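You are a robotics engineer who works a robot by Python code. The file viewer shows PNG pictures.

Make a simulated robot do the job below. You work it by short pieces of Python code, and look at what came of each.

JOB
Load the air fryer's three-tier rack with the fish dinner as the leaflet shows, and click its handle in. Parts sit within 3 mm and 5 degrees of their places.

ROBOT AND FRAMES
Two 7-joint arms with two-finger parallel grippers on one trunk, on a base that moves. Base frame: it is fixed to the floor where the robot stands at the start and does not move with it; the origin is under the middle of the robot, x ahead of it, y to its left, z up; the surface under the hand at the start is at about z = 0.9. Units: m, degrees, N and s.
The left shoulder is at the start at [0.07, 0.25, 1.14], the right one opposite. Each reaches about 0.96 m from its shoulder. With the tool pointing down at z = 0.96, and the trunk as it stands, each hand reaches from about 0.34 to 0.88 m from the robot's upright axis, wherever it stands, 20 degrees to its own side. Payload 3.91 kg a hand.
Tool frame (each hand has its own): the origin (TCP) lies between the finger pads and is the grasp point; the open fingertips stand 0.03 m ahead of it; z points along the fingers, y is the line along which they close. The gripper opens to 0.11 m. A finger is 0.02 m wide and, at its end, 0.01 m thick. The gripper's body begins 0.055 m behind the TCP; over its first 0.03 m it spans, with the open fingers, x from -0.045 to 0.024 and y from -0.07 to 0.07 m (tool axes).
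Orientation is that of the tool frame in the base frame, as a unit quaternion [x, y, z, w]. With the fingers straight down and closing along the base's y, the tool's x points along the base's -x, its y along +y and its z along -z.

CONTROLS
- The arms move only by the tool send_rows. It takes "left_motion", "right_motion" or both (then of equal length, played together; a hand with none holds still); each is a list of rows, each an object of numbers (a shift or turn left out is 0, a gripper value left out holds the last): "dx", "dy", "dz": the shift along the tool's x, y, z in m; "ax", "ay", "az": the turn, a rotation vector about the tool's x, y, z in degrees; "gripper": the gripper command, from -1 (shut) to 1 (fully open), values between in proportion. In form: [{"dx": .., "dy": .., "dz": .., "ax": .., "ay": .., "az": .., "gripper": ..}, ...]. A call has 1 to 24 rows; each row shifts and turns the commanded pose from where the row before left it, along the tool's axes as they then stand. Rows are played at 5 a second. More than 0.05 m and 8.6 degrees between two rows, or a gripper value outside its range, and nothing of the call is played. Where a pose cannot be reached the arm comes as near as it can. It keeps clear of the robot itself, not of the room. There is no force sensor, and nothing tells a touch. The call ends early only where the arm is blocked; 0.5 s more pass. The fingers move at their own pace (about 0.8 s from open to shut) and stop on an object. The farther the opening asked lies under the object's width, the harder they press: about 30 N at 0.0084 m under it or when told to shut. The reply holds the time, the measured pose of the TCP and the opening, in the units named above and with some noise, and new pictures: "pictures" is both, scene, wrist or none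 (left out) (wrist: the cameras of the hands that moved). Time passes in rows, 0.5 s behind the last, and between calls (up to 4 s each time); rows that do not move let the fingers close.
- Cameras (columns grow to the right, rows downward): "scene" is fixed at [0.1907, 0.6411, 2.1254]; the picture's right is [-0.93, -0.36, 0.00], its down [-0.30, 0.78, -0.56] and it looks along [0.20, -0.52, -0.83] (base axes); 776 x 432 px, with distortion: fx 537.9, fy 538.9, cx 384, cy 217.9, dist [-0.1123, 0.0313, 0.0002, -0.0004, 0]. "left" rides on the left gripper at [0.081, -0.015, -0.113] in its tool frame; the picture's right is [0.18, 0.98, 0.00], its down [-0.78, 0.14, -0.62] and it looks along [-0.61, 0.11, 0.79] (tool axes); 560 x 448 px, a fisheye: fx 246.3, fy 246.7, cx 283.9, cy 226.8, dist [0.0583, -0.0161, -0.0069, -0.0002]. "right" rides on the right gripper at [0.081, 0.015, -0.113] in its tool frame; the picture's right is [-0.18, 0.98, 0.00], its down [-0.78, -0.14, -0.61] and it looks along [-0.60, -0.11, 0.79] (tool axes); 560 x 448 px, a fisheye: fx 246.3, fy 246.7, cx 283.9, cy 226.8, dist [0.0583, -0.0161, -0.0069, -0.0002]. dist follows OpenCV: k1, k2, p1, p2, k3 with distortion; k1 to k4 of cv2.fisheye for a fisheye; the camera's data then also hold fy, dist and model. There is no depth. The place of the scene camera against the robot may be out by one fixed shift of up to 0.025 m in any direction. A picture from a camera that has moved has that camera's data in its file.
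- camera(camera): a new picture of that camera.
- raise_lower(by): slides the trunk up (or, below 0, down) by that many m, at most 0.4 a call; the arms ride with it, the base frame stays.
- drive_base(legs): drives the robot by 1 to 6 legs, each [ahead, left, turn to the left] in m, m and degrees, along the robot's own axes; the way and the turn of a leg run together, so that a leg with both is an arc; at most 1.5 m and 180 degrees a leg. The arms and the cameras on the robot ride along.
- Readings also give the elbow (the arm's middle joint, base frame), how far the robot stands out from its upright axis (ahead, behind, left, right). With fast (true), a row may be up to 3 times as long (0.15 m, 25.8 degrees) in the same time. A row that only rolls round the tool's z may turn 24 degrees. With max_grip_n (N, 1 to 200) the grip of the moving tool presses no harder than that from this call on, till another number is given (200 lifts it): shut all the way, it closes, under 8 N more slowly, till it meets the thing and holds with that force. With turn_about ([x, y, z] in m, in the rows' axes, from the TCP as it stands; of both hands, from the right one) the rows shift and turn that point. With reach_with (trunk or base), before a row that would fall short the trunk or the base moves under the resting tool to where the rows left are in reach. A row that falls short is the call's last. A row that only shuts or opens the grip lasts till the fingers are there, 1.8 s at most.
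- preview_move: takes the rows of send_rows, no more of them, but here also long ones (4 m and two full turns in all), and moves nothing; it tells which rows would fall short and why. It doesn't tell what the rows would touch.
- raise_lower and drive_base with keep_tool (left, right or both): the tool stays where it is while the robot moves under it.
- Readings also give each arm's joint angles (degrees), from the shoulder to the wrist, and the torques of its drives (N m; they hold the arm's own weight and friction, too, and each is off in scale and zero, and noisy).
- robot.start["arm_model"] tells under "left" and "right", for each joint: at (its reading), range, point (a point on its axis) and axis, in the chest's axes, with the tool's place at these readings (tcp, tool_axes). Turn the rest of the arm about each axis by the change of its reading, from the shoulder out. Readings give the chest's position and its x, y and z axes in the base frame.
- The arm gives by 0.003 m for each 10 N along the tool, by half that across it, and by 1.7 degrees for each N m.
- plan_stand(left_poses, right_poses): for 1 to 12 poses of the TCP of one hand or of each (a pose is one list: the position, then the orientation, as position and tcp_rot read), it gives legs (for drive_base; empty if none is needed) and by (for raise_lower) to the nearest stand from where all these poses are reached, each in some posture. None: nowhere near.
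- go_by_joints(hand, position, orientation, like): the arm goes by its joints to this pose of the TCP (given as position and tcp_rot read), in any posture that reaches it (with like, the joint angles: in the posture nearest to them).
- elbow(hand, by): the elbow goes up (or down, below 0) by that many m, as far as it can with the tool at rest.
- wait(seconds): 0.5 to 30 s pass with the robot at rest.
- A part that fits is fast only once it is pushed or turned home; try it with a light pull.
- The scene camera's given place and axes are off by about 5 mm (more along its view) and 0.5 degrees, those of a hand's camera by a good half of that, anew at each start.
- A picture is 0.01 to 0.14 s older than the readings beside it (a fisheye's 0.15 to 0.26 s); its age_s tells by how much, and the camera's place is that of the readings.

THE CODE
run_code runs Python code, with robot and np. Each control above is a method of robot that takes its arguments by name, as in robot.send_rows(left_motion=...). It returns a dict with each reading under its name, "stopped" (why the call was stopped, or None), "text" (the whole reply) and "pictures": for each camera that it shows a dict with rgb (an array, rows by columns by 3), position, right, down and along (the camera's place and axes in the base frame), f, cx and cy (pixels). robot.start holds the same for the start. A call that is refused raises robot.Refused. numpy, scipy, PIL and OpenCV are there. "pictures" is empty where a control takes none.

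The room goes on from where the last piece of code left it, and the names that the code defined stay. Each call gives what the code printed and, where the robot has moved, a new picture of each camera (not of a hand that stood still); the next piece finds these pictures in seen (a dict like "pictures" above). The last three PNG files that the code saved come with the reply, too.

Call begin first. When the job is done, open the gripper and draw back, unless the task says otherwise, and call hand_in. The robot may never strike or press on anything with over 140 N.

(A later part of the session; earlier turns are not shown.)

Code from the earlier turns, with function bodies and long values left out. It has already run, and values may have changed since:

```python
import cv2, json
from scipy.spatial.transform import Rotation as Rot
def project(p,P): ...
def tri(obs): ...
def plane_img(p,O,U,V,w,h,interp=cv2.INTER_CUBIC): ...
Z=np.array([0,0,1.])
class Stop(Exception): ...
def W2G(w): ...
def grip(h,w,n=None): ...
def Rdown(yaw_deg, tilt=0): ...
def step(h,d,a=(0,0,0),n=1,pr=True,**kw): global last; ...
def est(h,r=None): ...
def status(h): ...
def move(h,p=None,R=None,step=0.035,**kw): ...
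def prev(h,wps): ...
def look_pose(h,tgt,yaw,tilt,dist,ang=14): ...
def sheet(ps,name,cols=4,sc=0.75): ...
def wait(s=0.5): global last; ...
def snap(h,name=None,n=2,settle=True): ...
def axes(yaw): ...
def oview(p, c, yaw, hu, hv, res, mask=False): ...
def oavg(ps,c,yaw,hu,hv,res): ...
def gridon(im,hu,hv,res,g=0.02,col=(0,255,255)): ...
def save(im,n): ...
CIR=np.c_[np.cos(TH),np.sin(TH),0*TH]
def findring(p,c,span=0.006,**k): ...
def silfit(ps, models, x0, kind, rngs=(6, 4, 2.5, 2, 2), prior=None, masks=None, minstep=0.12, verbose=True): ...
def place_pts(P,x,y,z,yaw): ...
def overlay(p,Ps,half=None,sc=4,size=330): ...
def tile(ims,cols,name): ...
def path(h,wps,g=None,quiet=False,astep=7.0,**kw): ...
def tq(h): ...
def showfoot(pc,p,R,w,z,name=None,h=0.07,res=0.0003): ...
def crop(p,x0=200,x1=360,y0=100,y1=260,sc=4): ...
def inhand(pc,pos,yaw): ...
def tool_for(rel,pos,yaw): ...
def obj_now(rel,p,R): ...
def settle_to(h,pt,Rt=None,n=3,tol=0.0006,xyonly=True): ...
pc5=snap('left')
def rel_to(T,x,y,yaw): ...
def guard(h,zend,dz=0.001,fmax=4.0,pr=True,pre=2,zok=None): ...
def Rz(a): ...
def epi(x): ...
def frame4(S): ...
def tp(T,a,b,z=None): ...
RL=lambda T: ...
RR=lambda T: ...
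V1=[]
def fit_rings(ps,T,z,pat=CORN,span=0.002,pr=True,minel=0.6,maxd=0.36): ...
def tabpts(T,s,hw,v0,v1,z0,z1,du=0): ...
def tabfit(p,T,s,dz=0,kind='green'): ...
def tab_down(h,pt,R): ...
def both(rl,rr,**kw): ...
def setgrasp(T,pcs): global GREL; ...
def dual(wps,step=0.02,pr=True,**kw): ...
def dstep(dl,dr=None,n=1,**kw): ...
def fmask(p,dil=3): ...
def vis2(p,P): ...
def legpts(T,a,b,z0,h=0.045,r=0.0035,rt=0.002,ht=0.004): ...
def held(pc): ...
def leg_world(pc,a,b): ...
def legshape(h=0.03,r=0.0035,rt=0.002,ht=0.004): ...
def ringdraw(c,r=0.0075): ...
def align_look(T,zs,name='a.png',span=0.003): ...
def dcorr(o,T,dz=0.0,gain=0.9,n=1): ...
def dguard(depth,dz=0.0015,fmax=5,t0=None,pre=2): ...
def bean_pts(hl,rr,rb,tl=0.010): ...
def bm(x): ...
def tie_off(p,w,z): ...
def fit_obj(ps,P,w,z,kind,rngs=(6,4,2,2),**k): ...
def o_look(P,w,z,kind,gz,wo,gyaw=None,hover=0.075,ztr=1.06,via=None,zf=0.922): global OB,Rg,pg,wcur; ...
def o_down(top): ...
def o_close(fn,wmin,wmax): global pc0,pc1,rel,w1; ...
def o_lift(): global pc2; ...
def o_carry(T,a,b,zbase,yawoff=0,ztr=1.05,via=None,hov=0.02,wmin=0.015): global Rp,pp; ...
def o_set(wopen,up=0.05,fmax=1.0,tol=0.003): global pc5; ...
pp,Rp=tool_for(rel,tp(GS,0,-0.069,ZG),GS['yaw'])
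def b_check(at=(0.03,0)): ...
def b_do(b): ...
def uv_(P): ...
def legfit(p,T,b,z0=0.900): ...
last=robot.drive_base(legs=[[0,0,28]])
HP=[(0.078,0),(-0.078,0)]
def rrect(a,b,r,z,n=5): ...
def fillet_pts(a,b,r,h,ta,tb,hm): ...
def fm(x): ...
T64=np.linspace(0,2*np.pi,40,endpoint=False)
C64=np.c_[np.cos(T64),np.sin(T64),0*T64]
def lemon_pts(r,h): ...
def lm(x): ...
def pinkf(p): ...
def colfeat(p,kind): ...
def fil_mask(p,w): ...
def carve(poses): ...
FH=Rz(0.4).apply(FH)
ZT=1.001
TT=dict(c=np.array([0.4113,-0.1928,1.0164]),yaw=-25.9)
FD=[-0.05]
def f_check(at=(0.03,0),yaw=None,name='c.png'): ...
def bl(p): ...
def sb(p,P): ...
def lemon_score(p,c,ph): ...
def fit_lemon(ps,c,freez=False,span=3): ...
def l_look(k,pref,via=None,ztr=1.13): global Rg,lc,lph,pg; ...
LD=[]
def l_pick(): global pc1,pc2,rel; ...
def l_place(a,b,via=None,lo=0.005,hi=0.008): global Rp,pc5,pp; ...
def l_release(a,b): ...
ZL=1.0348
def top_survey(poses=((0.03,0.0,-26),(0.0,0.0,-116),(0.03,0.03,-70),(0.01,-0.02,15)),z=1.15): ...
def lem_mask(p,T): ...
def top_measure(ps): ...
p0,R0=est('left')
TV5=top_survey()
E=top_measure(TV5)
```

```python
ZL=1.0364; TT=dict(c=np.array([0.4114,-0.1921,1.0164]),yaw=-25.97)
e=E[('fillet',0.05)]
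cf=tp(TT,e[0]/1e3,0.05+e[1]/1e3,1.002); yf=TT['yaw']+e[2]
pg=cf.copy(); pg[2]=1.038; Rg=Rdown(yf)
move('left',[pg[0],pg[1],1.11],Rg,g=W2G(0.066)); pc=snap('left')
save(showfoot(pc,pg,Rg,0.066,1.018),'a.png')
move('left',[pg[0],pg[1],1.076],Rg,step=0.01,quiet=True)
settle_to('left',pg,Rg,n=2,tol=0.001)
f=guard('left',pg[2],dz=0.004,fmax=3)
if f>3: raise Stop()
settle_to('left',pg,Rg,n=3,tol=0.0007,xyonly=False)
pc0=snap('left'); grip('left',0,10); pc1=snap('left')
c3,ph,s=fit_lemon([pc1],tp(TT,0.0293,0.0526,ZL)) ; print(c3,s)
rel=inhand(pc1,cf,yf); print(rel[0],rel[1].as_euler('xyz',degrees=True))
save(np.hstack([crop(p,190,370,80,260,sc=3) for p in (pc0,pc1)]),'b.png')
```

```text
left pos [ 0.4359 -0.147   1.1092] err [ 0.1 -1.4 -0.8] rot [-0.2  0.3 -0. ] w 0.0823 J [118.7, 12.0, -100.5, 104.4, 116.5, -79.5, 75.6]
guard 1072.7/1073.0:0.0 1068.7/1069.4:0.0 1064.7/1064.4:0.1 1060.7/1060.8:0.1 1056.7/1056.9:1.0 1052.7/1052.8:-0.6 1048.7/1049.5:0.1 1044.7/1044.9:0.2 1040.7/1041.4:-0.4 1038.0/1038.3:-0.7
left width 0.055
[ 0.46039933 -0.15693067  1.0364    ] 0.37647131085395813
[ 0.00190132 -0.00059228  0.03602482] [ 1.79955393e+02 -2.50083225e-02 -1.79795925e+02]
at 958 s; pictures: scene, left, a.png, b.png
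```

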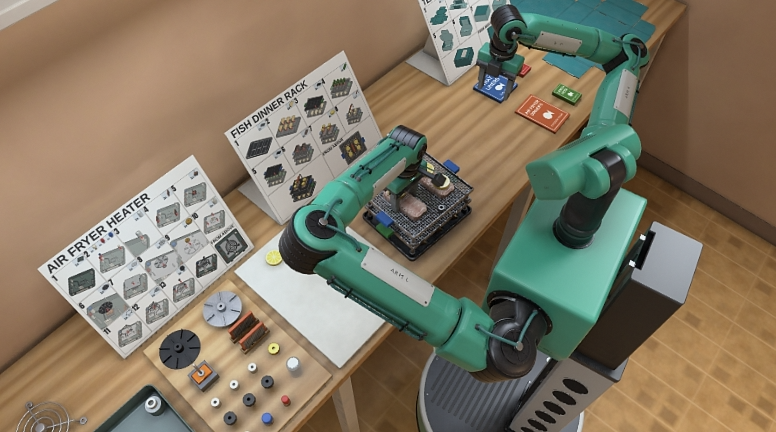

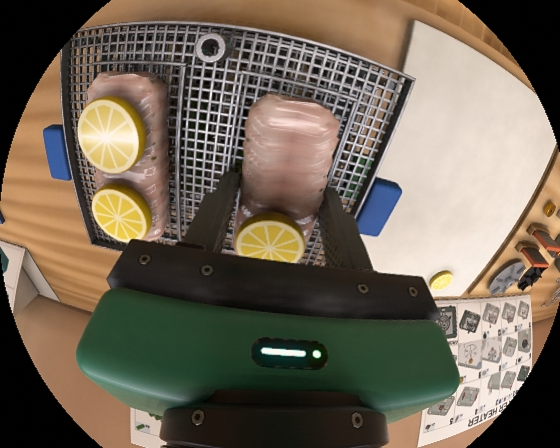

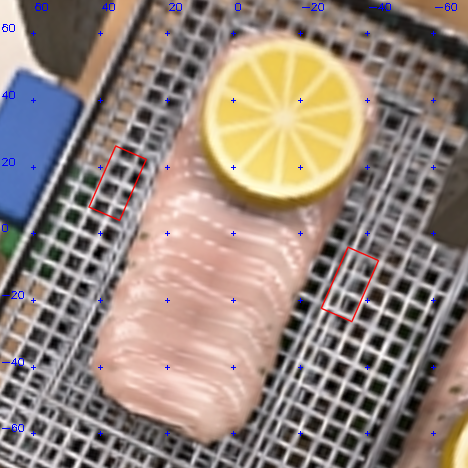

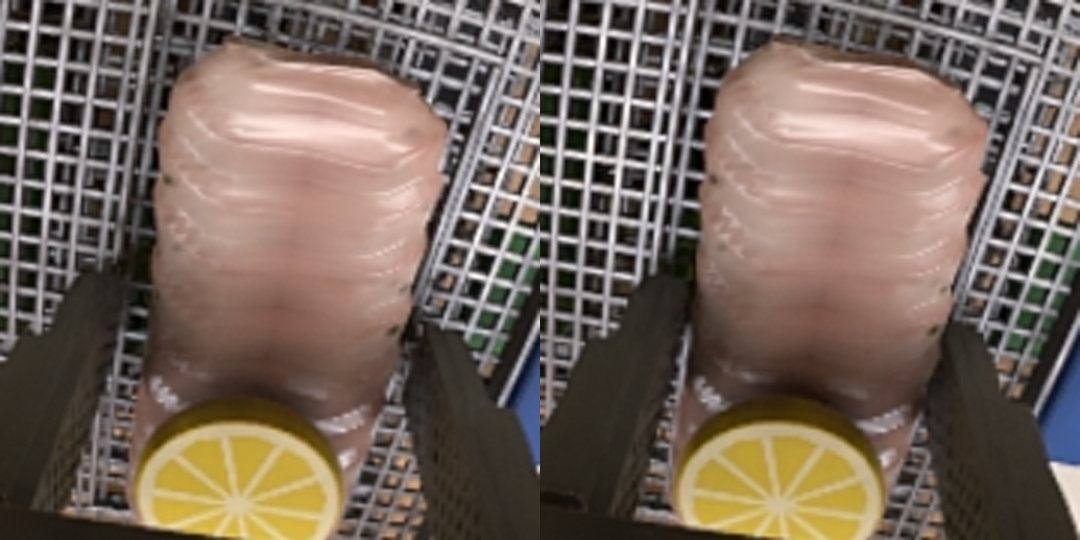

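```python
KNOWN=[(0.0278,-0.0510),(-0.0276,-0.0512)]
def tier_in(pc):
    A=[];B=[];W=[]
    for a,b in HP:
        c=tp(TT,a,b,1.0164)
        if vis2(pc,c+CIR*0.008) and (pc['position']-c)[2]/np.linalg.norm(pc['position']-c)>0.6:
            q,s=findring(pc,c,0.003,r0=0.0028,r1=0.0058,r2=0.0028); A.append((a,b));B.append(q[:2]);W.append(1)
    for a,b in KNOWN:
        c=tp(TT,a,b,ZL)
        if vis2(pc,c+CIR*0.018) and (pc['position']-c)[2]/np.linalg.norm(pc['position']-c)>0.6:
            q,ph,s=fit_lemon([pc],c); A.append((a,b));B.append(q[:2]);W.append(0.5)
    d=np.array([b_-tp(TT,*a_)[:2] for a_,b_ in zip(A,B)]); W=np.array(W)
    print('  offsets',np.round(d*1e3,1).tolist())
    return dict(c=TT['c']+np.r_[(d*W[:,None]).sum(0)/W.sum(),0],yaw=TT['yaw'])
T1=tier_in(pc1); r_=inhand(pc1,tp(T1,e[0]/1e3,0.05+e[1]/1e3,1.002),yf); print(r_[0])
rel=(np.array([r_[0][0],0,r_[0][2]]),Rot.from_euler('xyz',[180,0,180],degrees=True))
zg=pc1['tcp'][2]
step('left',[0,0,0.004],n=2,pr=False)
def servo(h,rel,a,b,yaw,n=5,tol=0.0005):
    for i in range(n):
        pc=snap(h); T=tier_in(pc); po,Ro=obj_now(rel,pc['tcp'],pc['rot'])
        d=tp(T,a,b)-po; d[2]=0; rv=np.degrees((Rz(yaw)*Ro.inv()).as_rotvec()); print('err',np.round(d*1e3,1),np.round(rv,1))
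        if np.linalg.norm(d)<tol and abs(rv[2])<0.6: break
        if np.linalg.norm(d)>0.006: raise Stop()
        step(h,d*0.8,tuple(rv*0.8),pr=False)
    return pc
pc=servo('left',rel,0,0.05,TT['yaw'])
guard('left',zg-0.003,fmax=1.5,dz=0.0007)
pc=snap('left'); T=tier_in(pc); po,Ro=obj_now(rel,pc['tcp'],pc['rot']); print(np.round(rel_to(T,po[0],po[1],Ro.as_euler('xyz',degrees=True)[2]),1),pc['tcp'][2]-zg)
```

```text
offsets [[-0.0, -0.9], [-0.4, 0.6], [0.1, 0.5]]
[ 0.00189922 -0.00080117  0.03602466]
  offsets [[0.0, -0.1], [-1.1, 1.7], [-0.4, 1.3]]
err [-2.5 -1.6  0. ] [-0.1 -0.1 -2.7]
  offsets [[-0.0, -0.4], [-0.3, 0.3], [0.1, 0.3]]
err [-1.2 -1.3  0. ] [ 0.3  0.  -0.6]
  offsets [[-0.0, 0.5], [-0.1, 1.1]]
err [0.4 0.2 0. ] [-0.2 -0.2  0.1]
  offsets [[-1.2, -1.1], [-0.9, 0.7]]
err [-0.6 -0.8  0. ] [-0.1  0.5  0.1]
  offsets [[0.4, 0.2], [0.2, 1.0]]
err [0.3 0.7 0. ] [ 0.1 -0.   0.1]
guard 1041.8/1040.9:0.0 1041.1/1040.5:0.0 1040.4/1039.9:-1.2 1039.7/1038.7:-0.4 1039.0/1038.7:-0.9 1038.3/1038.1:0.4 1037.6/1038.1:3.9
  offsets [[0.3, -0.4], [0.1, 0.6]]
[-0.3 50.2  0.3] 0.0004738148359670902
at 969 s; pictures: scene
```

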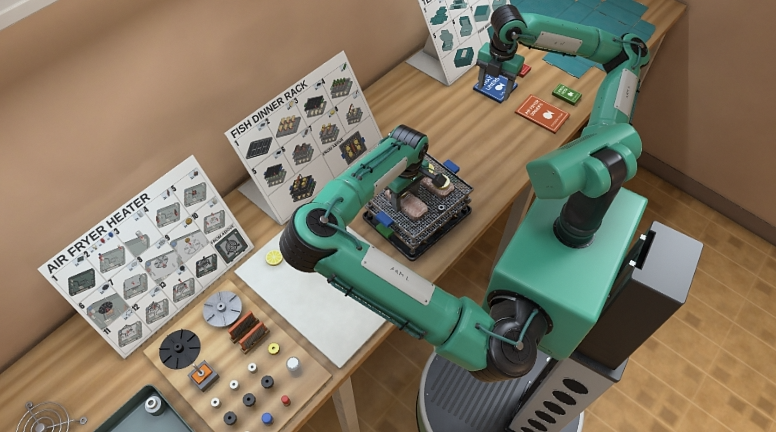

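```python
step('left',[0,0,0.0007],pr=False)
grip('left',0.066); step('left',[0,0,0.06],n=6,pr=False)
TV6=top_survey(); E=top_measure(TV6)
save(gridon(oavg(TV6,tp(TT,0,0,1.016),TT['yaw'],0.10,0.13,0.00025),0.10,0.13,0.00025),'a.png')
```

```text
left width 0.0657
('fillet', -0.05) mean [-0.2 -0.4  0.5] each [[-0.4, -0.5, 1.0], [0.2, -0.6, 0.5], [-0.8, -0.5, 0.5], [0.1, -0.1, 0.1]]
('fillet', 0.05) mean [-0.2 -0.3 -0.2] each [[-0.5, -1.6, 0.2], [-0.3, -0.8, 0.5], [-0.1, -0.7, -0.2], [0.0, 1.8, -1.4]]
('lemon', 0.028, -0.05) mean [-0.7 -0.9  0.2] each [[-0.3, -1.2, 0.6], [-0.7, -0.5, 0.2], [-1.0, -0.7, -0.0], [-0.7, -1.2, -0.1]]
('lemon', -0.028, -0.05) mean [ 0.4 -1.1 -0.1] each [[0.6, -1.4, 0.2], [0.4, -0.7, -0.0], [0.2, -0.8, -0.3], [0.4, -1.4, -0.2]]
('lemon', 0.028, 0.05) mean [-0.8 -1.7 -1. ] each [[-0.9, -2.0, -0.6], [-0.9, -1.4, -1.2], [-1.0, -1.6, -1.1], [-0.5, -1.8, -1.2]]
tier mean [ 411.6 -191.8  -26. ] each [[411.4, -191.3, -26.1], [411.8, -192.4, -26.0], [411.5, -191.6, -26.0], [411.6, -192.0, -26.0]]
at 983 s; pictures: scene, left, a.png
```

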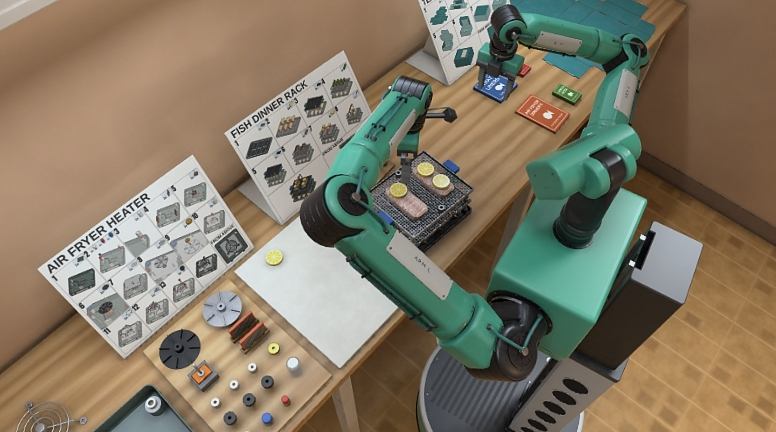

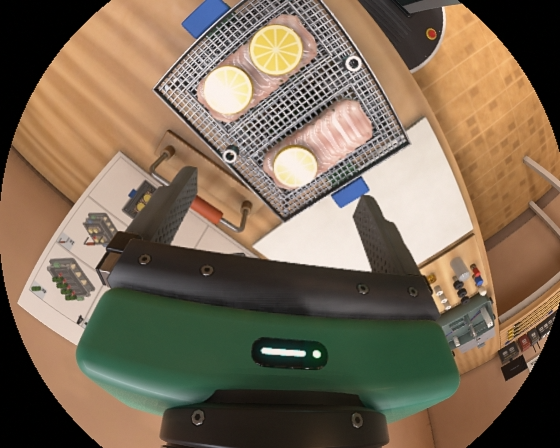

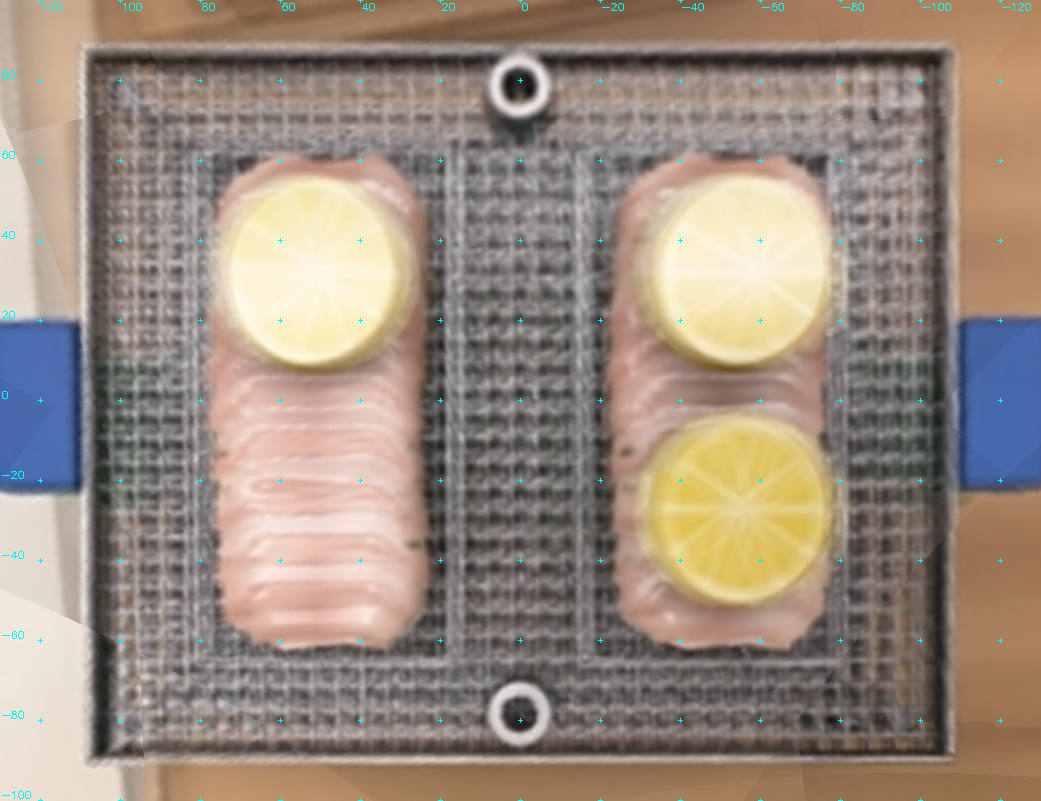

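```python
TT=dict(c=np.array([0.4115,-0.1919,1.0164]),yaw=-26.0); KNOWN=[]
def l_servo(a,b,n=4):
    errs=[]
    for i in range(n):
        pc=snap('left'); c=tp(TT,-0.078,0,1.0164); d0=np.zeros(3)
        if vis2(pc,c+CIR*0.008):
            q,s=findring(pc,c,0.003,r0=0.0028,r1=0.0058,r2=0.0028); d0=(q-c)*0.7
        po,Ro=obj_now(rel,pc['tcp'],pc['rot']); d=tp(TT,a,b)+d0-po; d[2]=0
        dy=(TT['yaw']+18-Ro.as_euler('xyz',degrees=True)[2]+18)%36-18; errs.append(np.round(np.r_[d[:2]*1e3,dy],1).tolist())
        if np.linalg.norm(d)<0.0005 and abs(dy)<1: break
        if np.linalg.norm(d)>0.006: raise Stop()
        step('left',d*0.7,(0,0,dy*0.7),pr=False)
    print('servo',errs)
def l_down(a,b):
    zt=ZL+rel[0][2]
    z=est('left')[0][2]; step('left',[0,0,zt+0.004-z],n=2,pr=False)
    l_servo(a,b)
    f=guard('left',zt-0.002,fmax=1.0,dz=0.0007,zok=zt+0.0012)
    if f>2: step('left',[0,0,(f-1)*0.00025],pr=False)
    pc=snap('left'); po,Ro=obj_now(rel,pc['tcp'],pc['rot']); print('release at',np.round(rel_to(TT,po[0],po[1],0)[:2],1),round((pc['tcp'][2]-zt)*1e3,1))
    grip('left',0.053); step('left',[0,0,0.025],n=3,pr=False)
def l_reseat(a,b):
    global rel,pg,Rg
    e=E[('lemon',a,b)]; c=tp(TT,a+e[0]/1e3,b+e[1]/1e3,ZL)
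    pg=c+[0,0,0.0238]; Rg=Rdown(TT['yaw'])
    move('left',pg+[0,0,0.035],Rg,g=W2G(0.054),quiet=True); wait(0.5)
    if abs(last['left_gripper_width']-0.054)>0.002: wait(1)
    move('left',pg+[0,0,0.013],Rg,step=0.008,quiet=True)
    settle_to('left',pg,Rg,n=3,tol=0.0008)
    f=guard('left',pg[2],dz=0.003,fmax=3,pr=False)
    if f>3: raise Stop()
    settle_to('left',pg,Rg,n=3,tol=0.0007,xyonly=False)
    grip('left',0,4); pc1=snap('left')
    if not 0.040<pc1['w']<0.049: print('odd width'); raise Stop()
    c,ph,s=fit_lemon([pc1],c); rel=inhand(pc1,c,ph); print('in hand',np.round(rel[0]*1e3,1),round(s,2))
    step('left',[0,0,0.010],n=3,pr=False); wait(0.5)
    if last['left_gripper_width']<0.04: raise Stop()
    l_down(a,b)
l_reseat(0.028,-0.05)
TV7=top_survey(((0,0,-26),(0,0,-70))); E2=top_measure(TV7)
```

```text
left width 0.0432
in hand [-0.1  0.  23.6] 0.45
servo [[1.0, 0.3, -0.4], [0.9, 0.0, 0.1], [0.7, -0.0, 0.1], [0.1, 0.3, 0.1]]
guard 1065.1/1065.3:0.0 1064.4/1063.6:0.0 1063.7/1063.6:-0.2 1063.0/1062.7:0.0 1062.3/1061.6:0.1 1061.6/1061.6:-0.5 1060.9/1060.5:-0.2 1060.2/1060.2:0.9 1059.5/1060.2:2.2
release at [ 28.2 -49.4] 0.4
left width 0.0526
('fillet', -0.05) mean [-0.5 -0.5  1. ] each [[-0.3, -0.7, 1.4], [-0.6, -0.4, 0.5]]
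('fillet', 0.05) mean [-0.2 -0.7 -0.1] each [[-0.2, -1.0, -0.4], [-0.2, -0.3, 0.2]]
('lemon', 0.028, -0.05) mean [ 0.3  1.1 -0.1] each [[0.5, 0.9, 0.3], [0.2, 1.4, -0.5]]
('lemon', -0.028, -0.05) mean [ 0.3 -1.1  0. ] each [[0.3, -1.4, -0.0], [0.3, -0.8, 0.1]]
('lemon', 0.028, 0.05) mean [-0.7 -1.6 -1.1] each [[-0.7, -1.6, -1.1], [-0.7, -1.6, -1.0]]
tier mean [ 412.  -191.6  -26. ] each [[412.1, -191.8, -26.1], [411.9, -191.3, -25.9]]
at 1014 s; pictures: scene, left
```

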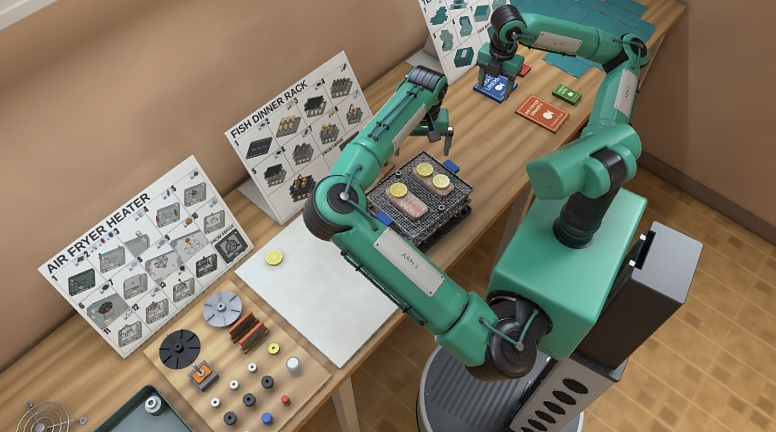

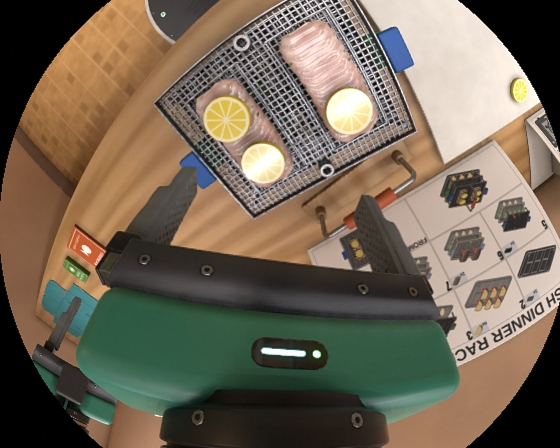

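```python
def l_down(a,b):
    zt=ZL+rel[0][2]
    z=est('left')[0][2]; step('left',[0,0,zt+0.004-z],n=max(2,int(abs(zt-z)/0.005)),pr=False)
    for k in range(3):
        l_servo(a,b,n=3)
        f=guard('left',zt-0.002,fmax=1.0,dz=0.0007,zok=zt+0.0012,pr=False)
        pc=snap('left'); po,Ro=obj_now(rel,pc['tcp'],pc['rot']); c=tp(TT,-0.078,0,1.0164)
        q,s=findring(pc,c,0.003,r0=0.0028,r1=0.0058,r2=0.0028); po=po-0.8*(q-c)
        er=rel_to(TT,po[0],po[1],0)[:2]-[a*1e3,b*1e3]; print('down with error',np.round(er,1),'dz',round((pc['tcp'][2]-zt)*1e3,1),'F',round(f,1))
        if abs(pc['tcp'][2]-zt)>0.002: raise Stop()
        if np.linalg.norm(er)<0.9: break
        if k<2: step('left',[0,0,0.0035],pr=False)
    if f>2: step('left',[0,0,(f-1)*0.00025],pr=False)
    grip('left',0.053); step('left',[0,0,0.025],n=3,pr=False)
l_reseat(-0.028,-0.05)
l_reseat(0.028,0.05)
TV7=top_survey(((0,0,-26),(0,0,-70))); E2=top_measure(TV7)
l_look(3,-26,via=[([0.52,-0.06,1.14],Rdown(-26))])
```

```text
left width 0.0439
in hand [-0.   0.1 23.6] 0.39
servo [[0.8, 0.9, 0.1], [0.1, 0.5, 0.2], [-0.1, 0.7, 0.2]]
down with error [ 0.2 -0.3] dz -0.4 F 1.6
left width 0.0532
left width 0.0439
in hand [-0.6  0.1 24.4] 0.46
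servo [[1.1, 0.4, 1.2], [0.4, 0.2, 0.4]]
down with error [ 0.2 -0.8] dz 0.0 F 2.8
left width 0.0529
('fillet', -0.05) mean [-0.8 -0.6  0.9] each [[-0.6, -0.7, 0.9], [-1.0, -0.5, 0.8]]
('fillet', 0.05) mean [-0.4 -0.8 -0.4] each [[-0.6, -1.3, -0.7], [-0.2, -0.3, -0.1]]
('lemon', 0.028, -0.05) mean [ 0.4  1.  -0.2] each [[0.4, 0.8, 0.1], [0.4, 1.2, -0.5]]
('lemon', -0.028, -0.05) mean [0.7 0.6 0.1] each [[0.6, 0.4, -0.2], [0.7, 0.8, 0.3]]
('lemon', 0.028, 0.05) mean [ 0.2 -1.2 -0.7] each [[0.1, -1.4, -0.5], [0.2, -1.0, -0.8]]
tier mean [ 411.4 -192.2  -25.9] each [[411.3, -192.2, -26.0], [411.5, -192.3, -25.8]]
every row is in reach
left pos [0.7149 0.075  1.0274] err [ 0.8 -1.4  0.6] rot [ 0.1 -0.4  0.2] w 0.0758 J [105.7, 34.7, -107.7, 81.1, 103.7, -83.4, 24.4]
[0.7136 0.0771 0.92  ] 22.2 0.39 was [0.7142 0.0765 0.92  ] 22.6
gripper yaw -31.83615385023851
at 1069 s; pictures: scene, left, a.png
```

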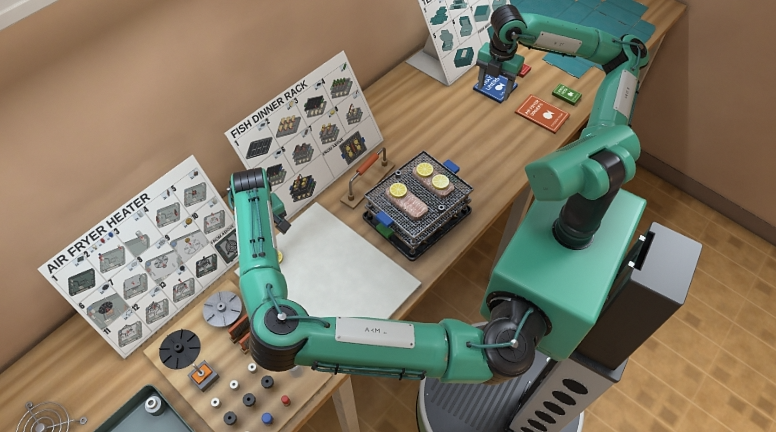

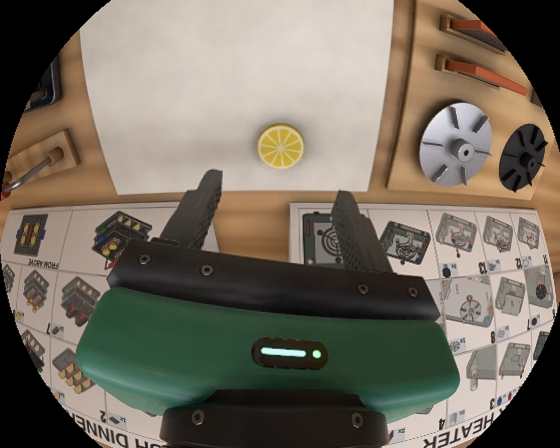

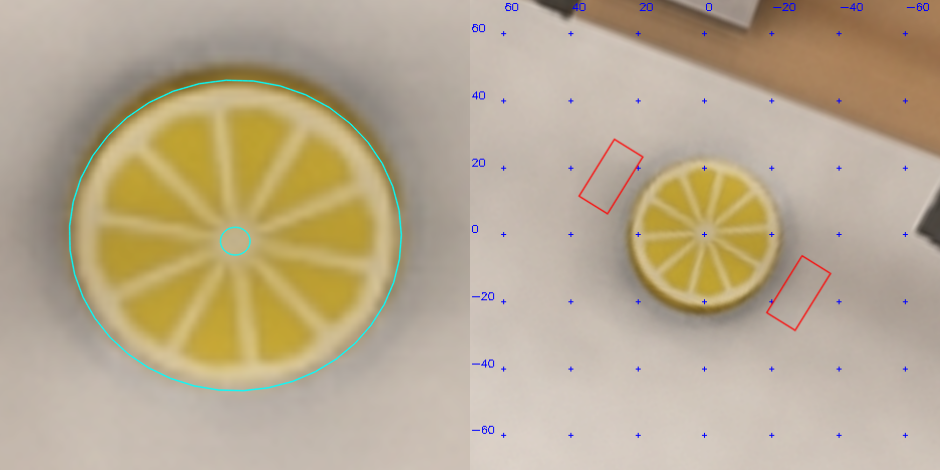

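```python
pg[2]=0.9437
l_pick(); print(rel[0])
a,b=-0.028,0.05
Rp=Rdown(TT['yaw']); yaw_now=(Rp*rel[1]).as_euler('xyz',degrees=True)[2]; dy=(TT['yaw']+18-yaw_now+18)%36-18
pp,Rp=tool_for(rel,tp(TT,a,b,ZL),yaw_now+dy); p0,R0=est('left')
path('left',[([p0[0],p0[1],1.115],None,0.02),([pp[0],pp[1],1.115],Rp,0.025),(pp+[0,0,0.022],Rp,0.012)])
if last['left_gripper_width']<0.04: raise Stop()
settle_to('left',pp,Rp,n=2,tol=0.001)
l_down(a,b); LD.append((a,b))
TV8=top_survey(); E=top_measure(TV8)
save(gridon(oview(TV8[0],tp(TT,0,0,ZL),TT['yaw'],0.10,0.13,0.00025),0.10,0.13,0.00025),'a.png')
```

```text
left width 0.0557
guard 959.1/958.7:0.0 956.1/956.3:0.0 953.1/952.9:-0.3 950.1/949.7:-0.1 947.1/946.7:-0.4 944.7/944.9:-0.1
left width 0.0431
in hand [-0.9  0.2 24.5] 21.8 0.45
0.043
[-0.00088182  0.00016208  0.02451627]
left pos [ 0.4077 -0.1349  1.0837] err [ 0.3 -0.4  0.8] rot [0.  0.1 0. ] w 0.0430 J [116.8, 12.6, -100.2, 110.5, 113.5, -77.7, 79.3]
servo [[0.4, 0.0, 0.0]]
down with error [ 0.7 -0.4] dz -1.4 F -0.4
left width 0.0531
('fillet', -0.05) mean [-0.3 -0.4  0.8] each [[-0.3, -0.6, 1.0], [0.0, -0.7, 0.9], [-0.3, -0.5, 0.4], [-0.7, -0.0, 0.8]]
('fillet', 0.05) mean [-0.1 -0.1 -0.9] each [[-0.2, -0.3, -1.0], [0.0, -0.6, 0.3], [-0.3, -0.4, -0.3], [-0.1, 1.0, -2.4]]
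('lemon', 0.028, -0.05) mean [ 0.2  1.2 -0.2] each [[0.3, 0.9, 0.3], [0.1, 1.6, -0.1], [0.4, 1.3, -0.8], [0.0, 0.9, 0.0]]
('lemon', -0.028, -0.05) mean [0.8 0.8 0.2] each [[0.9, 0.6, 0.2], [0.9, 1.1, -0.0], [0.7, 1.0, 0.3], [0.7, 0.5, 0.2]]
('lemon', 0.028, 0.05) mean [ 0.1 -1.3 -0.7] each [[0.1, -1.6, -0.7], [-0.1, -1.1, -0.4], [0.3, -1.0, -0.1], [0.1, -1.5, -1.6]]
('lemon', -0.028, 0.05) mean [ 0.7 -0.9  0.1] each [[0.5, -1.2, 0.1], [1.0, -0.7, 0.1], [0.7, -0.4, 0.0], [0.5, -1.2, 0.0]]
tier mean [ 411.5 -191.9  -26. ] each [[411.1, -191.1, -26.1], [411.5, -192.0, -25.9], [411.1, -192.5, -25.9], [412.3, -192.1, -26.0]]
at 1106 s; pictures: scene, left, b.png, a.png
```

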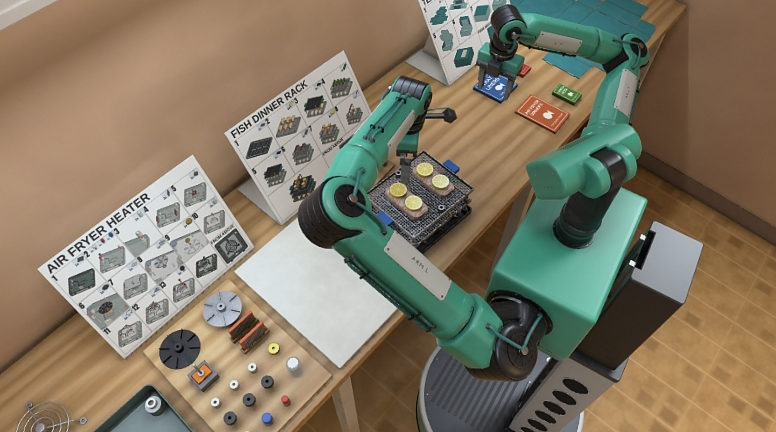

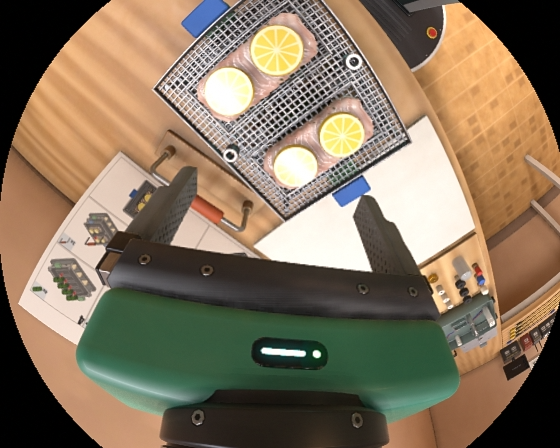

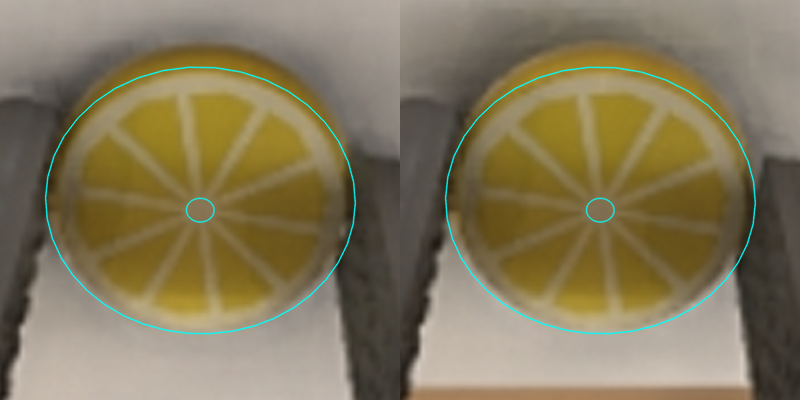

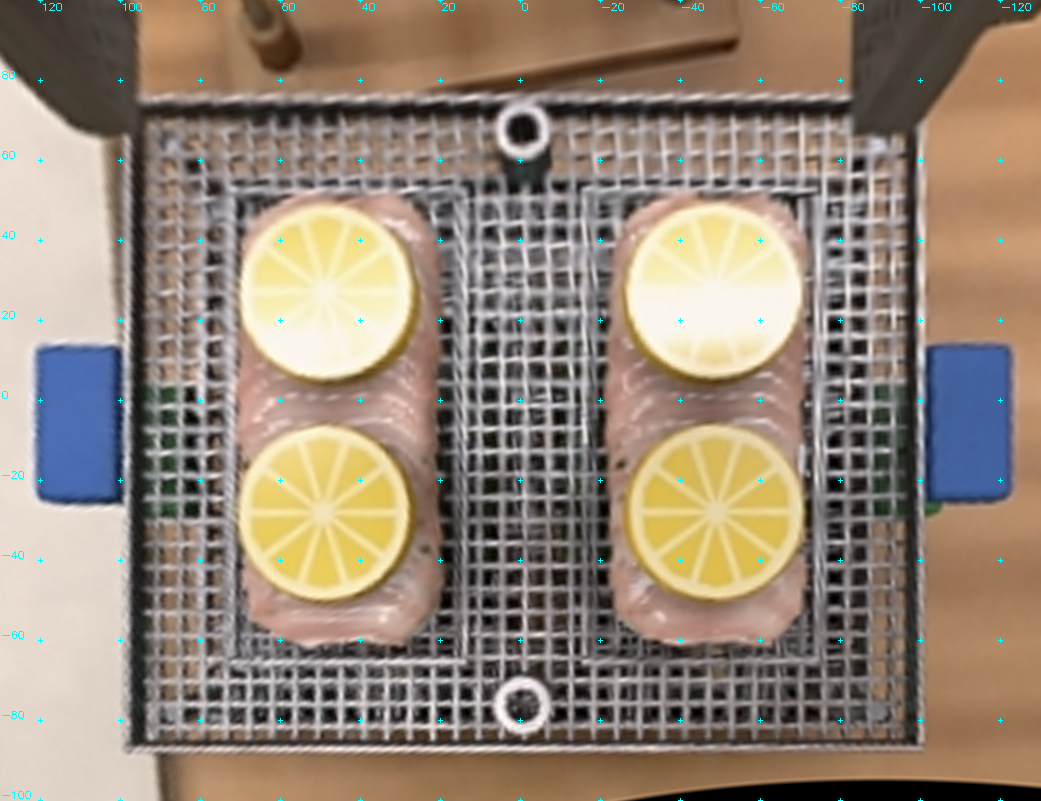

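```python
HV=[]
hc=np.array([0.578,-0.235,0.96])
for tgt,yaw,tilt,dist,ang in ((hc,-20,5,0.30,12),(hc+[0,-0.03,0],-60,0,0.30,10),(hc+[0,0.02,0],-103,5,0.29,12),(hc+[0,0.04,0],-103,25,0.31,14),(hc+[0,-0.04,0],-103,-5,0.29,5)):
    p,R=look_pose('left',tgt,yaw,tilt,dist,ang=ang); print(np.round(p,3),uv_(p))
    if p[2]<1.095: p=p+[0,0,1.095-p[2]]
    if 'every row' not in prev('left',[(p,R)])['text']: continue
    move('left',p,R,g=1); HV.append(snap('left'))
sheet(HV,'a.png',2,1.3)
```

```text
[ 0.586 -0.222  1.141] [0.626 0.008 1.141]
every row is in reach
left pos [ 0.5838 -0.222   1.1402] err [-2.  -0.1 -1.2] rot [ 0.4 -0.2 -0.3] w 0.1102 J [115.2, 1.4, -102.5, 71.6, 113.0, -85.1, 58.9]
[ 0.605 -0.283  1.142] [ 0.667 -0.041  1.142]
every row is in reach
left pos [ 0.6052 -0.2837  1.1443] err [-0.2 -1.2  1.9] rot [0.1 0.1 0.3] w 0.1102 J [109.4, -10.9, -97.5, 47.8, 111.6, -94.5, 10.5]
[ 0.591 -0.224  1.132] [0.632 0.008 1.132]
every row is in reach
left pos [ 0.5917 -0.2223  1.1309] err [ 0.4  1.7 -0.9] rot [-0.1 -0.1 -0.2] w 0.1102 J [106.8, 3.4, -92.6, 69.2, 108.3, -89.6, -25.0]
[ 0.609 -0.126  1.133] [0.613 0.106 1.133]
every row is in reach
left pos [ 0.6081 -0.1277  1.1324] err [-1.1 -1.3 -0.3] rot [-0.4  0.1  0.1] w 0.1102 J [101.4, 25.0, -86.2, 86.5, 111.8, -76.6, -28.8]
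[ 0.577 -0.347  1.13 ] [ 0.664 -0.112  1.13 ]
left hand would fall short: row 1 (row 1: joint 2 at its end (1 is at the shoulder); short by 0.01 m and 1.0 degrees; the last pose is in reach with the trunk moved by 0.15 m; with reach_with the robot looks for a place from which the rows are in reach)
at 1114 s; pictures: scene, left, a.png
```

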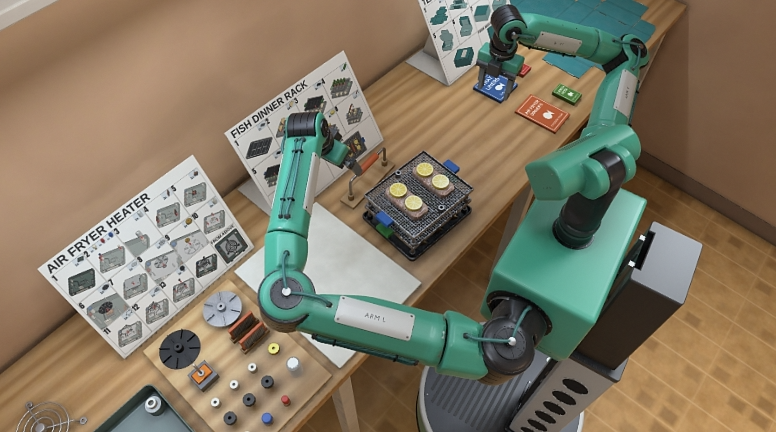

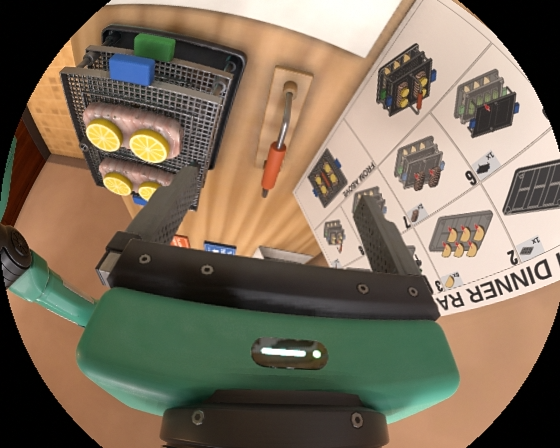

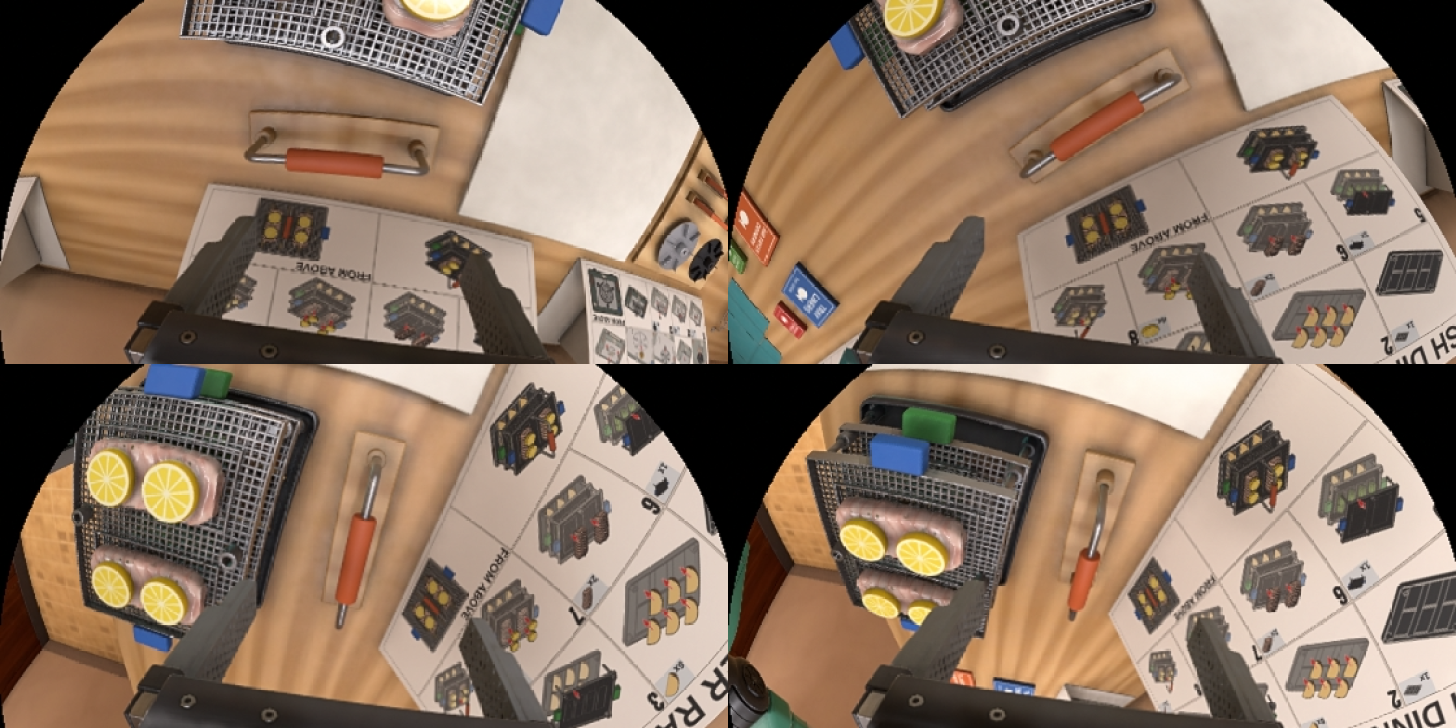

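```python
_colfeat2=colfeat
def colfeat(p,kind):
    if kind=='red':
        if '_fred' not in p:
            f=p['rgb'].astype(np.float32); p['_fred']=(f[...,0]-f[...,1]*1.15)/(f.mean(2)+15)*2
        return p['_fred']
    return _colfeat2(p,kind)
def cyl_pts(hl,r): return np.vstack([np.c_[np.full(20,s*hl),r*np.cos(T64[::2]),r*np.sin(T64[::2])] for s in (1,-1)])
def hs(i,x,y): return (HV[i],np.array([(x-728*(i%2))/1.3,(y-364*(i//2))/1.3]))
A,ra_=tri([hs(0,383,167),hs(1,1139,101),hs(2,364,516),hs(3,1092,553)]); B,rb_=tri([hs(0,288,160),hs(1,1056,152),hs(2,347,602)]); print(A,B,ra_,rb_)
c=(A+B)/2; d=B-A
xh=silfit(HV,lambda x:[place_pts(cyl_pts(x[4]/1e3,x[5]/1e3),x[0]/1e3,x[1]/1e3,x[2]/1e3,x[3])],[c[0]*1e3,c[1]*1e3,c[2]*1e3,np.degrees(np.arctan2(d[1],d[0])),40,9],'red',rngs=(4,3,2,2)); print(xh)
HC=xh[:3]/1e3; HY=xh[3]; HG=cyl_pts(xh[4]/1e3,xh[5]/1e3)
def elev(p,c,yaw,z0=0.895,z1=1.01,hw=0.11,res=0.00025):
    u,v=axes(yaw); im=plane_img(p,np.array([c[0],c[1],z1])-u*hw,u*res,-Z*res,int(2*hw/res),int((z1-z0)/res))
    for zz in np.arange(np.ceil(z0*100)/100,z1,0.01):
        i=int(round((z1-zz)/res)); cv2.putText(im,'%.2f'%zz,(0,i),0,0.4,(0,255,255),1)
        for uu in (-0.078,0,0.078): cv2.drawMarker(im,(int(round((uu+hw)/res)),i),(0,255,255),cv2.MARKER_CROSS,7,1)
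    return im
save(np.vstack([elev(p,HC,HY) for p in (V1[1],V1[2],pc1 if False else HV[0])]),'a.png')
```

```text
[ 0.59087426 -0.20993619  0.98725896] [ 0.56900099 -0.2865714   0.99037882] [array([-0.7,  0.5]), array([ 0.5, -0.6]), array([0.4, 0.3]), array([-0.7, -0.4])] [array([-0.8,  0.8]), array([0.7, 1. ]), array([-1.6, -1.2])]
n 325 med px 0.3
[ 579.05726676 -248.70498139  987.06525161 -106.12268155   39.50823094
    9.67833965]
at 1114 s; pictures: a.png
```

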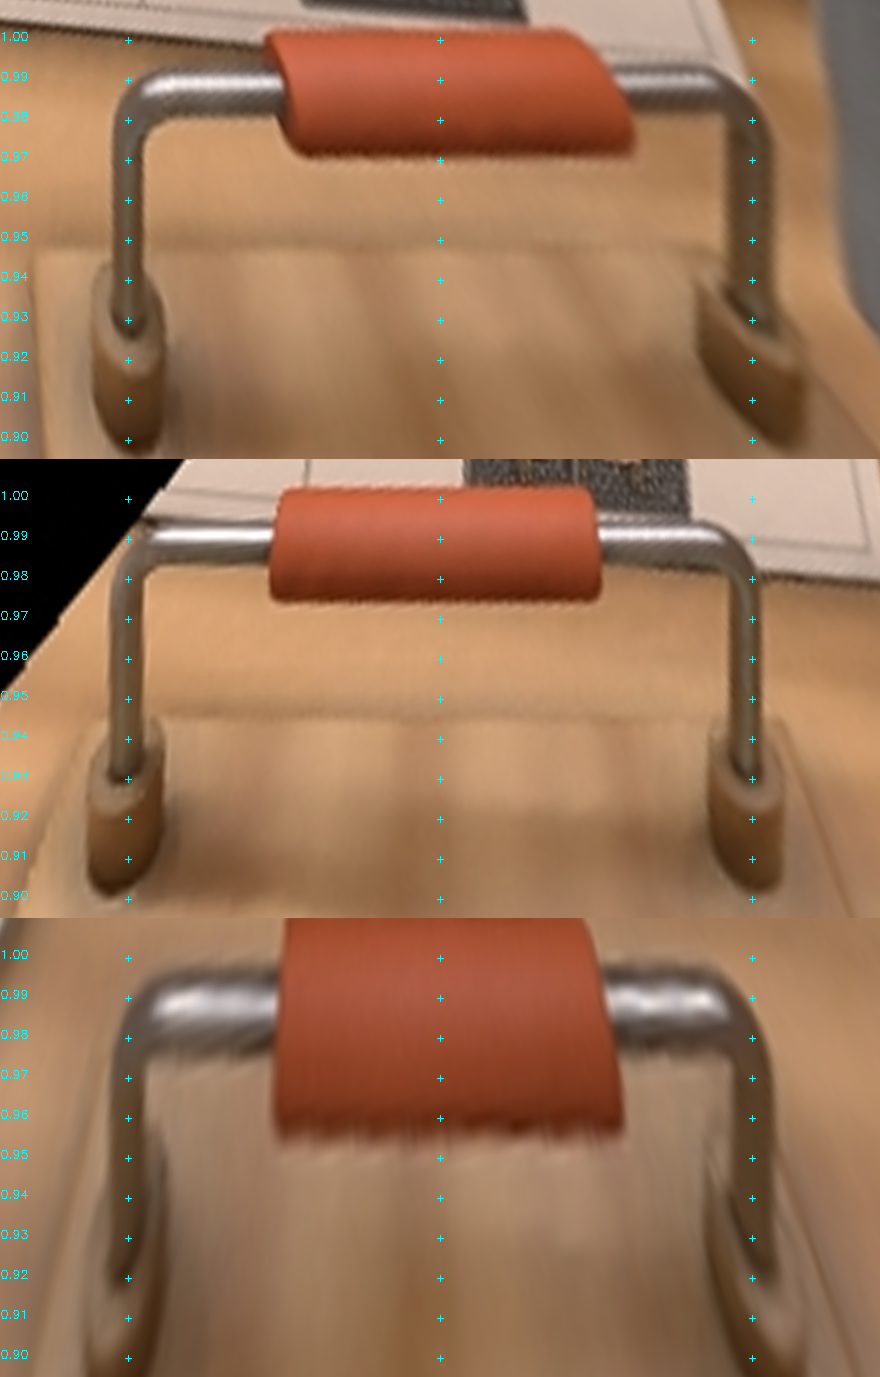

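```python
Rg=Rdown(HY); pg=np.array([HC[0],HC[1],0.996])
print(prev('left',[(pg+[0,0,0.1],Rg),(pg,Rg)])['text'])
path('left',[(pg+[0,0,0.12],Rg),(pg+[0,0,0.06],Rg,0.015)],g=W2G(0.045)); wait(0.5)
pc=snap('left')
def fit_grip(ps,c,yaw,**k):
    return silfit(ps,lambda x:[place_pts(HG,x[0]/1e3,x[1]/1e3,c[2],x[2])],[c[0]*1e3,c[1]*1e3,yaw],'red',rngs=(4,3,2,2),masks=[fmask(p) for p in ps],**k)
w=fit_grip([pc],HC,HY); print(w)
tile([overlay(pc,[place_pts(HG,w[0]/1e3,w[1]/1e3,HC[2],w[2])],size=470),cv2.resize(showfoot(pc,pg,Rg,0.045,0.987),(470,470))],2,'a.png')
pg[:2]=(pg[:2]+w[:2]/1e3)/2; Rg=Rdown((HY+w[2])/2)
move('left',pg+[0,0,0.036],Rg,step=0.01,quiet=True)
settle_to('left',pg,Rg,n=2,tol=0.001)
f=guard('left',pg[2],dz=0.004,fmax=3)
if f>3: raise Stop()
settle_to('left',pg,Rg,n=4,tol=0.0005,xyonly=False)
grip('left',0.028,200); pc0=snap('left')
grip('left',0,10); grip('left',0,40); pc1=snap('left'); print(status('left'),tq('left'))
w1=fit_grip([pc1],HC,HY); print(w1)
save(np.hstack([crop(p,190,370,20,260,sc=3) for p in (pc0,pc1)]),'b.png')
```

```text
every row is in reach
every row is in reach
left pos [ 0.5797 -0.2492  1.0564] err [ 0.7 -0.5  0.4] rot [ 0.  -0.  -0.1] w 0.0769 J [102.9, -2.1, -97.8, 67.4, 104.9, -87.2, -25.9]
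n 116 med px 0.09
[ 579.48161368 -249.08039    -106.14239076]
guard 1028.2/1027.3:0.0 1024.2/1024.3:0.0 1020.2/1020.5:0.4 1016.2/1016.6:0.5 1012.2/1011.7:0.1 1008.2/1008.2:0.6 1004.2/1004.7:0.9 1000.2/999.9:0.6 996.2/996.5:-0.2 996.0/996.6:0.1
left width 0.0278
left width 0.0198
left width 0.0193
left pos [ 0.5786 -0.249   0.9959] err [ -0.6  -0.1 -36.1] rot [0.3 0.1 0.2] w 0.0193 J [99.0, -2.2, -100.5, 68.4, 102.6, -83.5, -25.0] [26.82  5.26  8.03 -1.45 -0.18 -0.28  0.15]
n 49 med px 0.3
[ 578.81109458 -249.93456269 -105.87216885]
at 1135 s; pictures: scene, left, a.png, b.png
```

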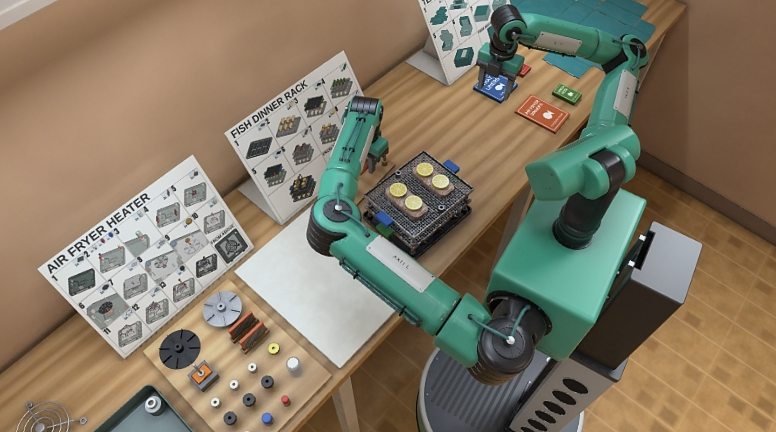

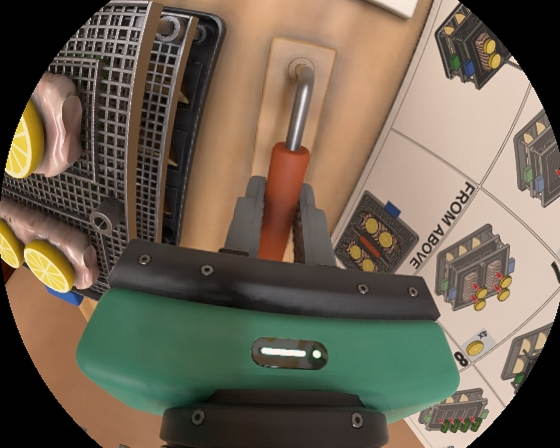

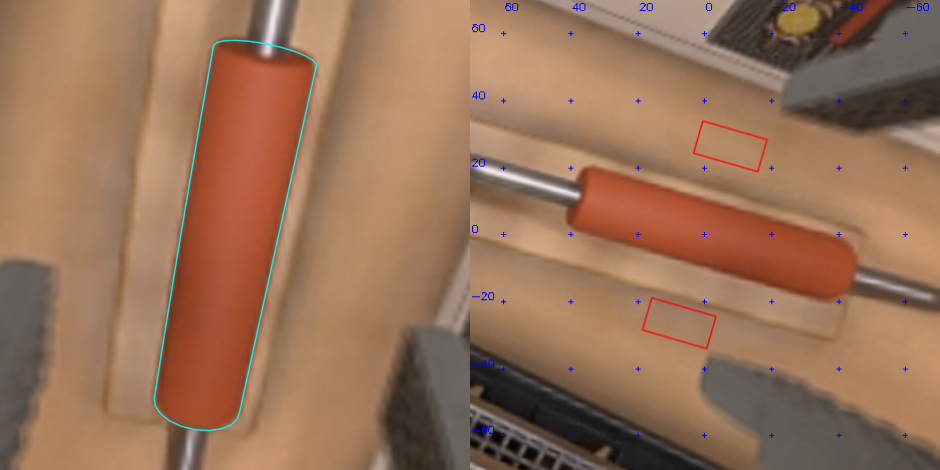

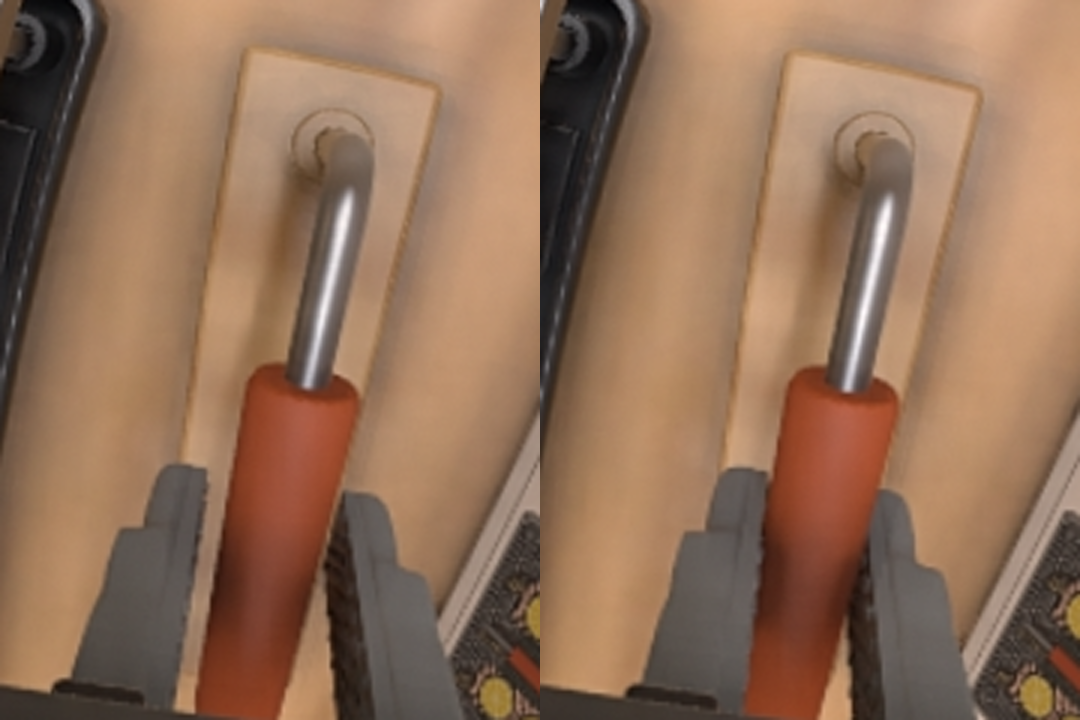

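```python
import inspect
status('left'); status('right')
```

```text
at 1135 s; pictures: none, as the robot has not moved
```

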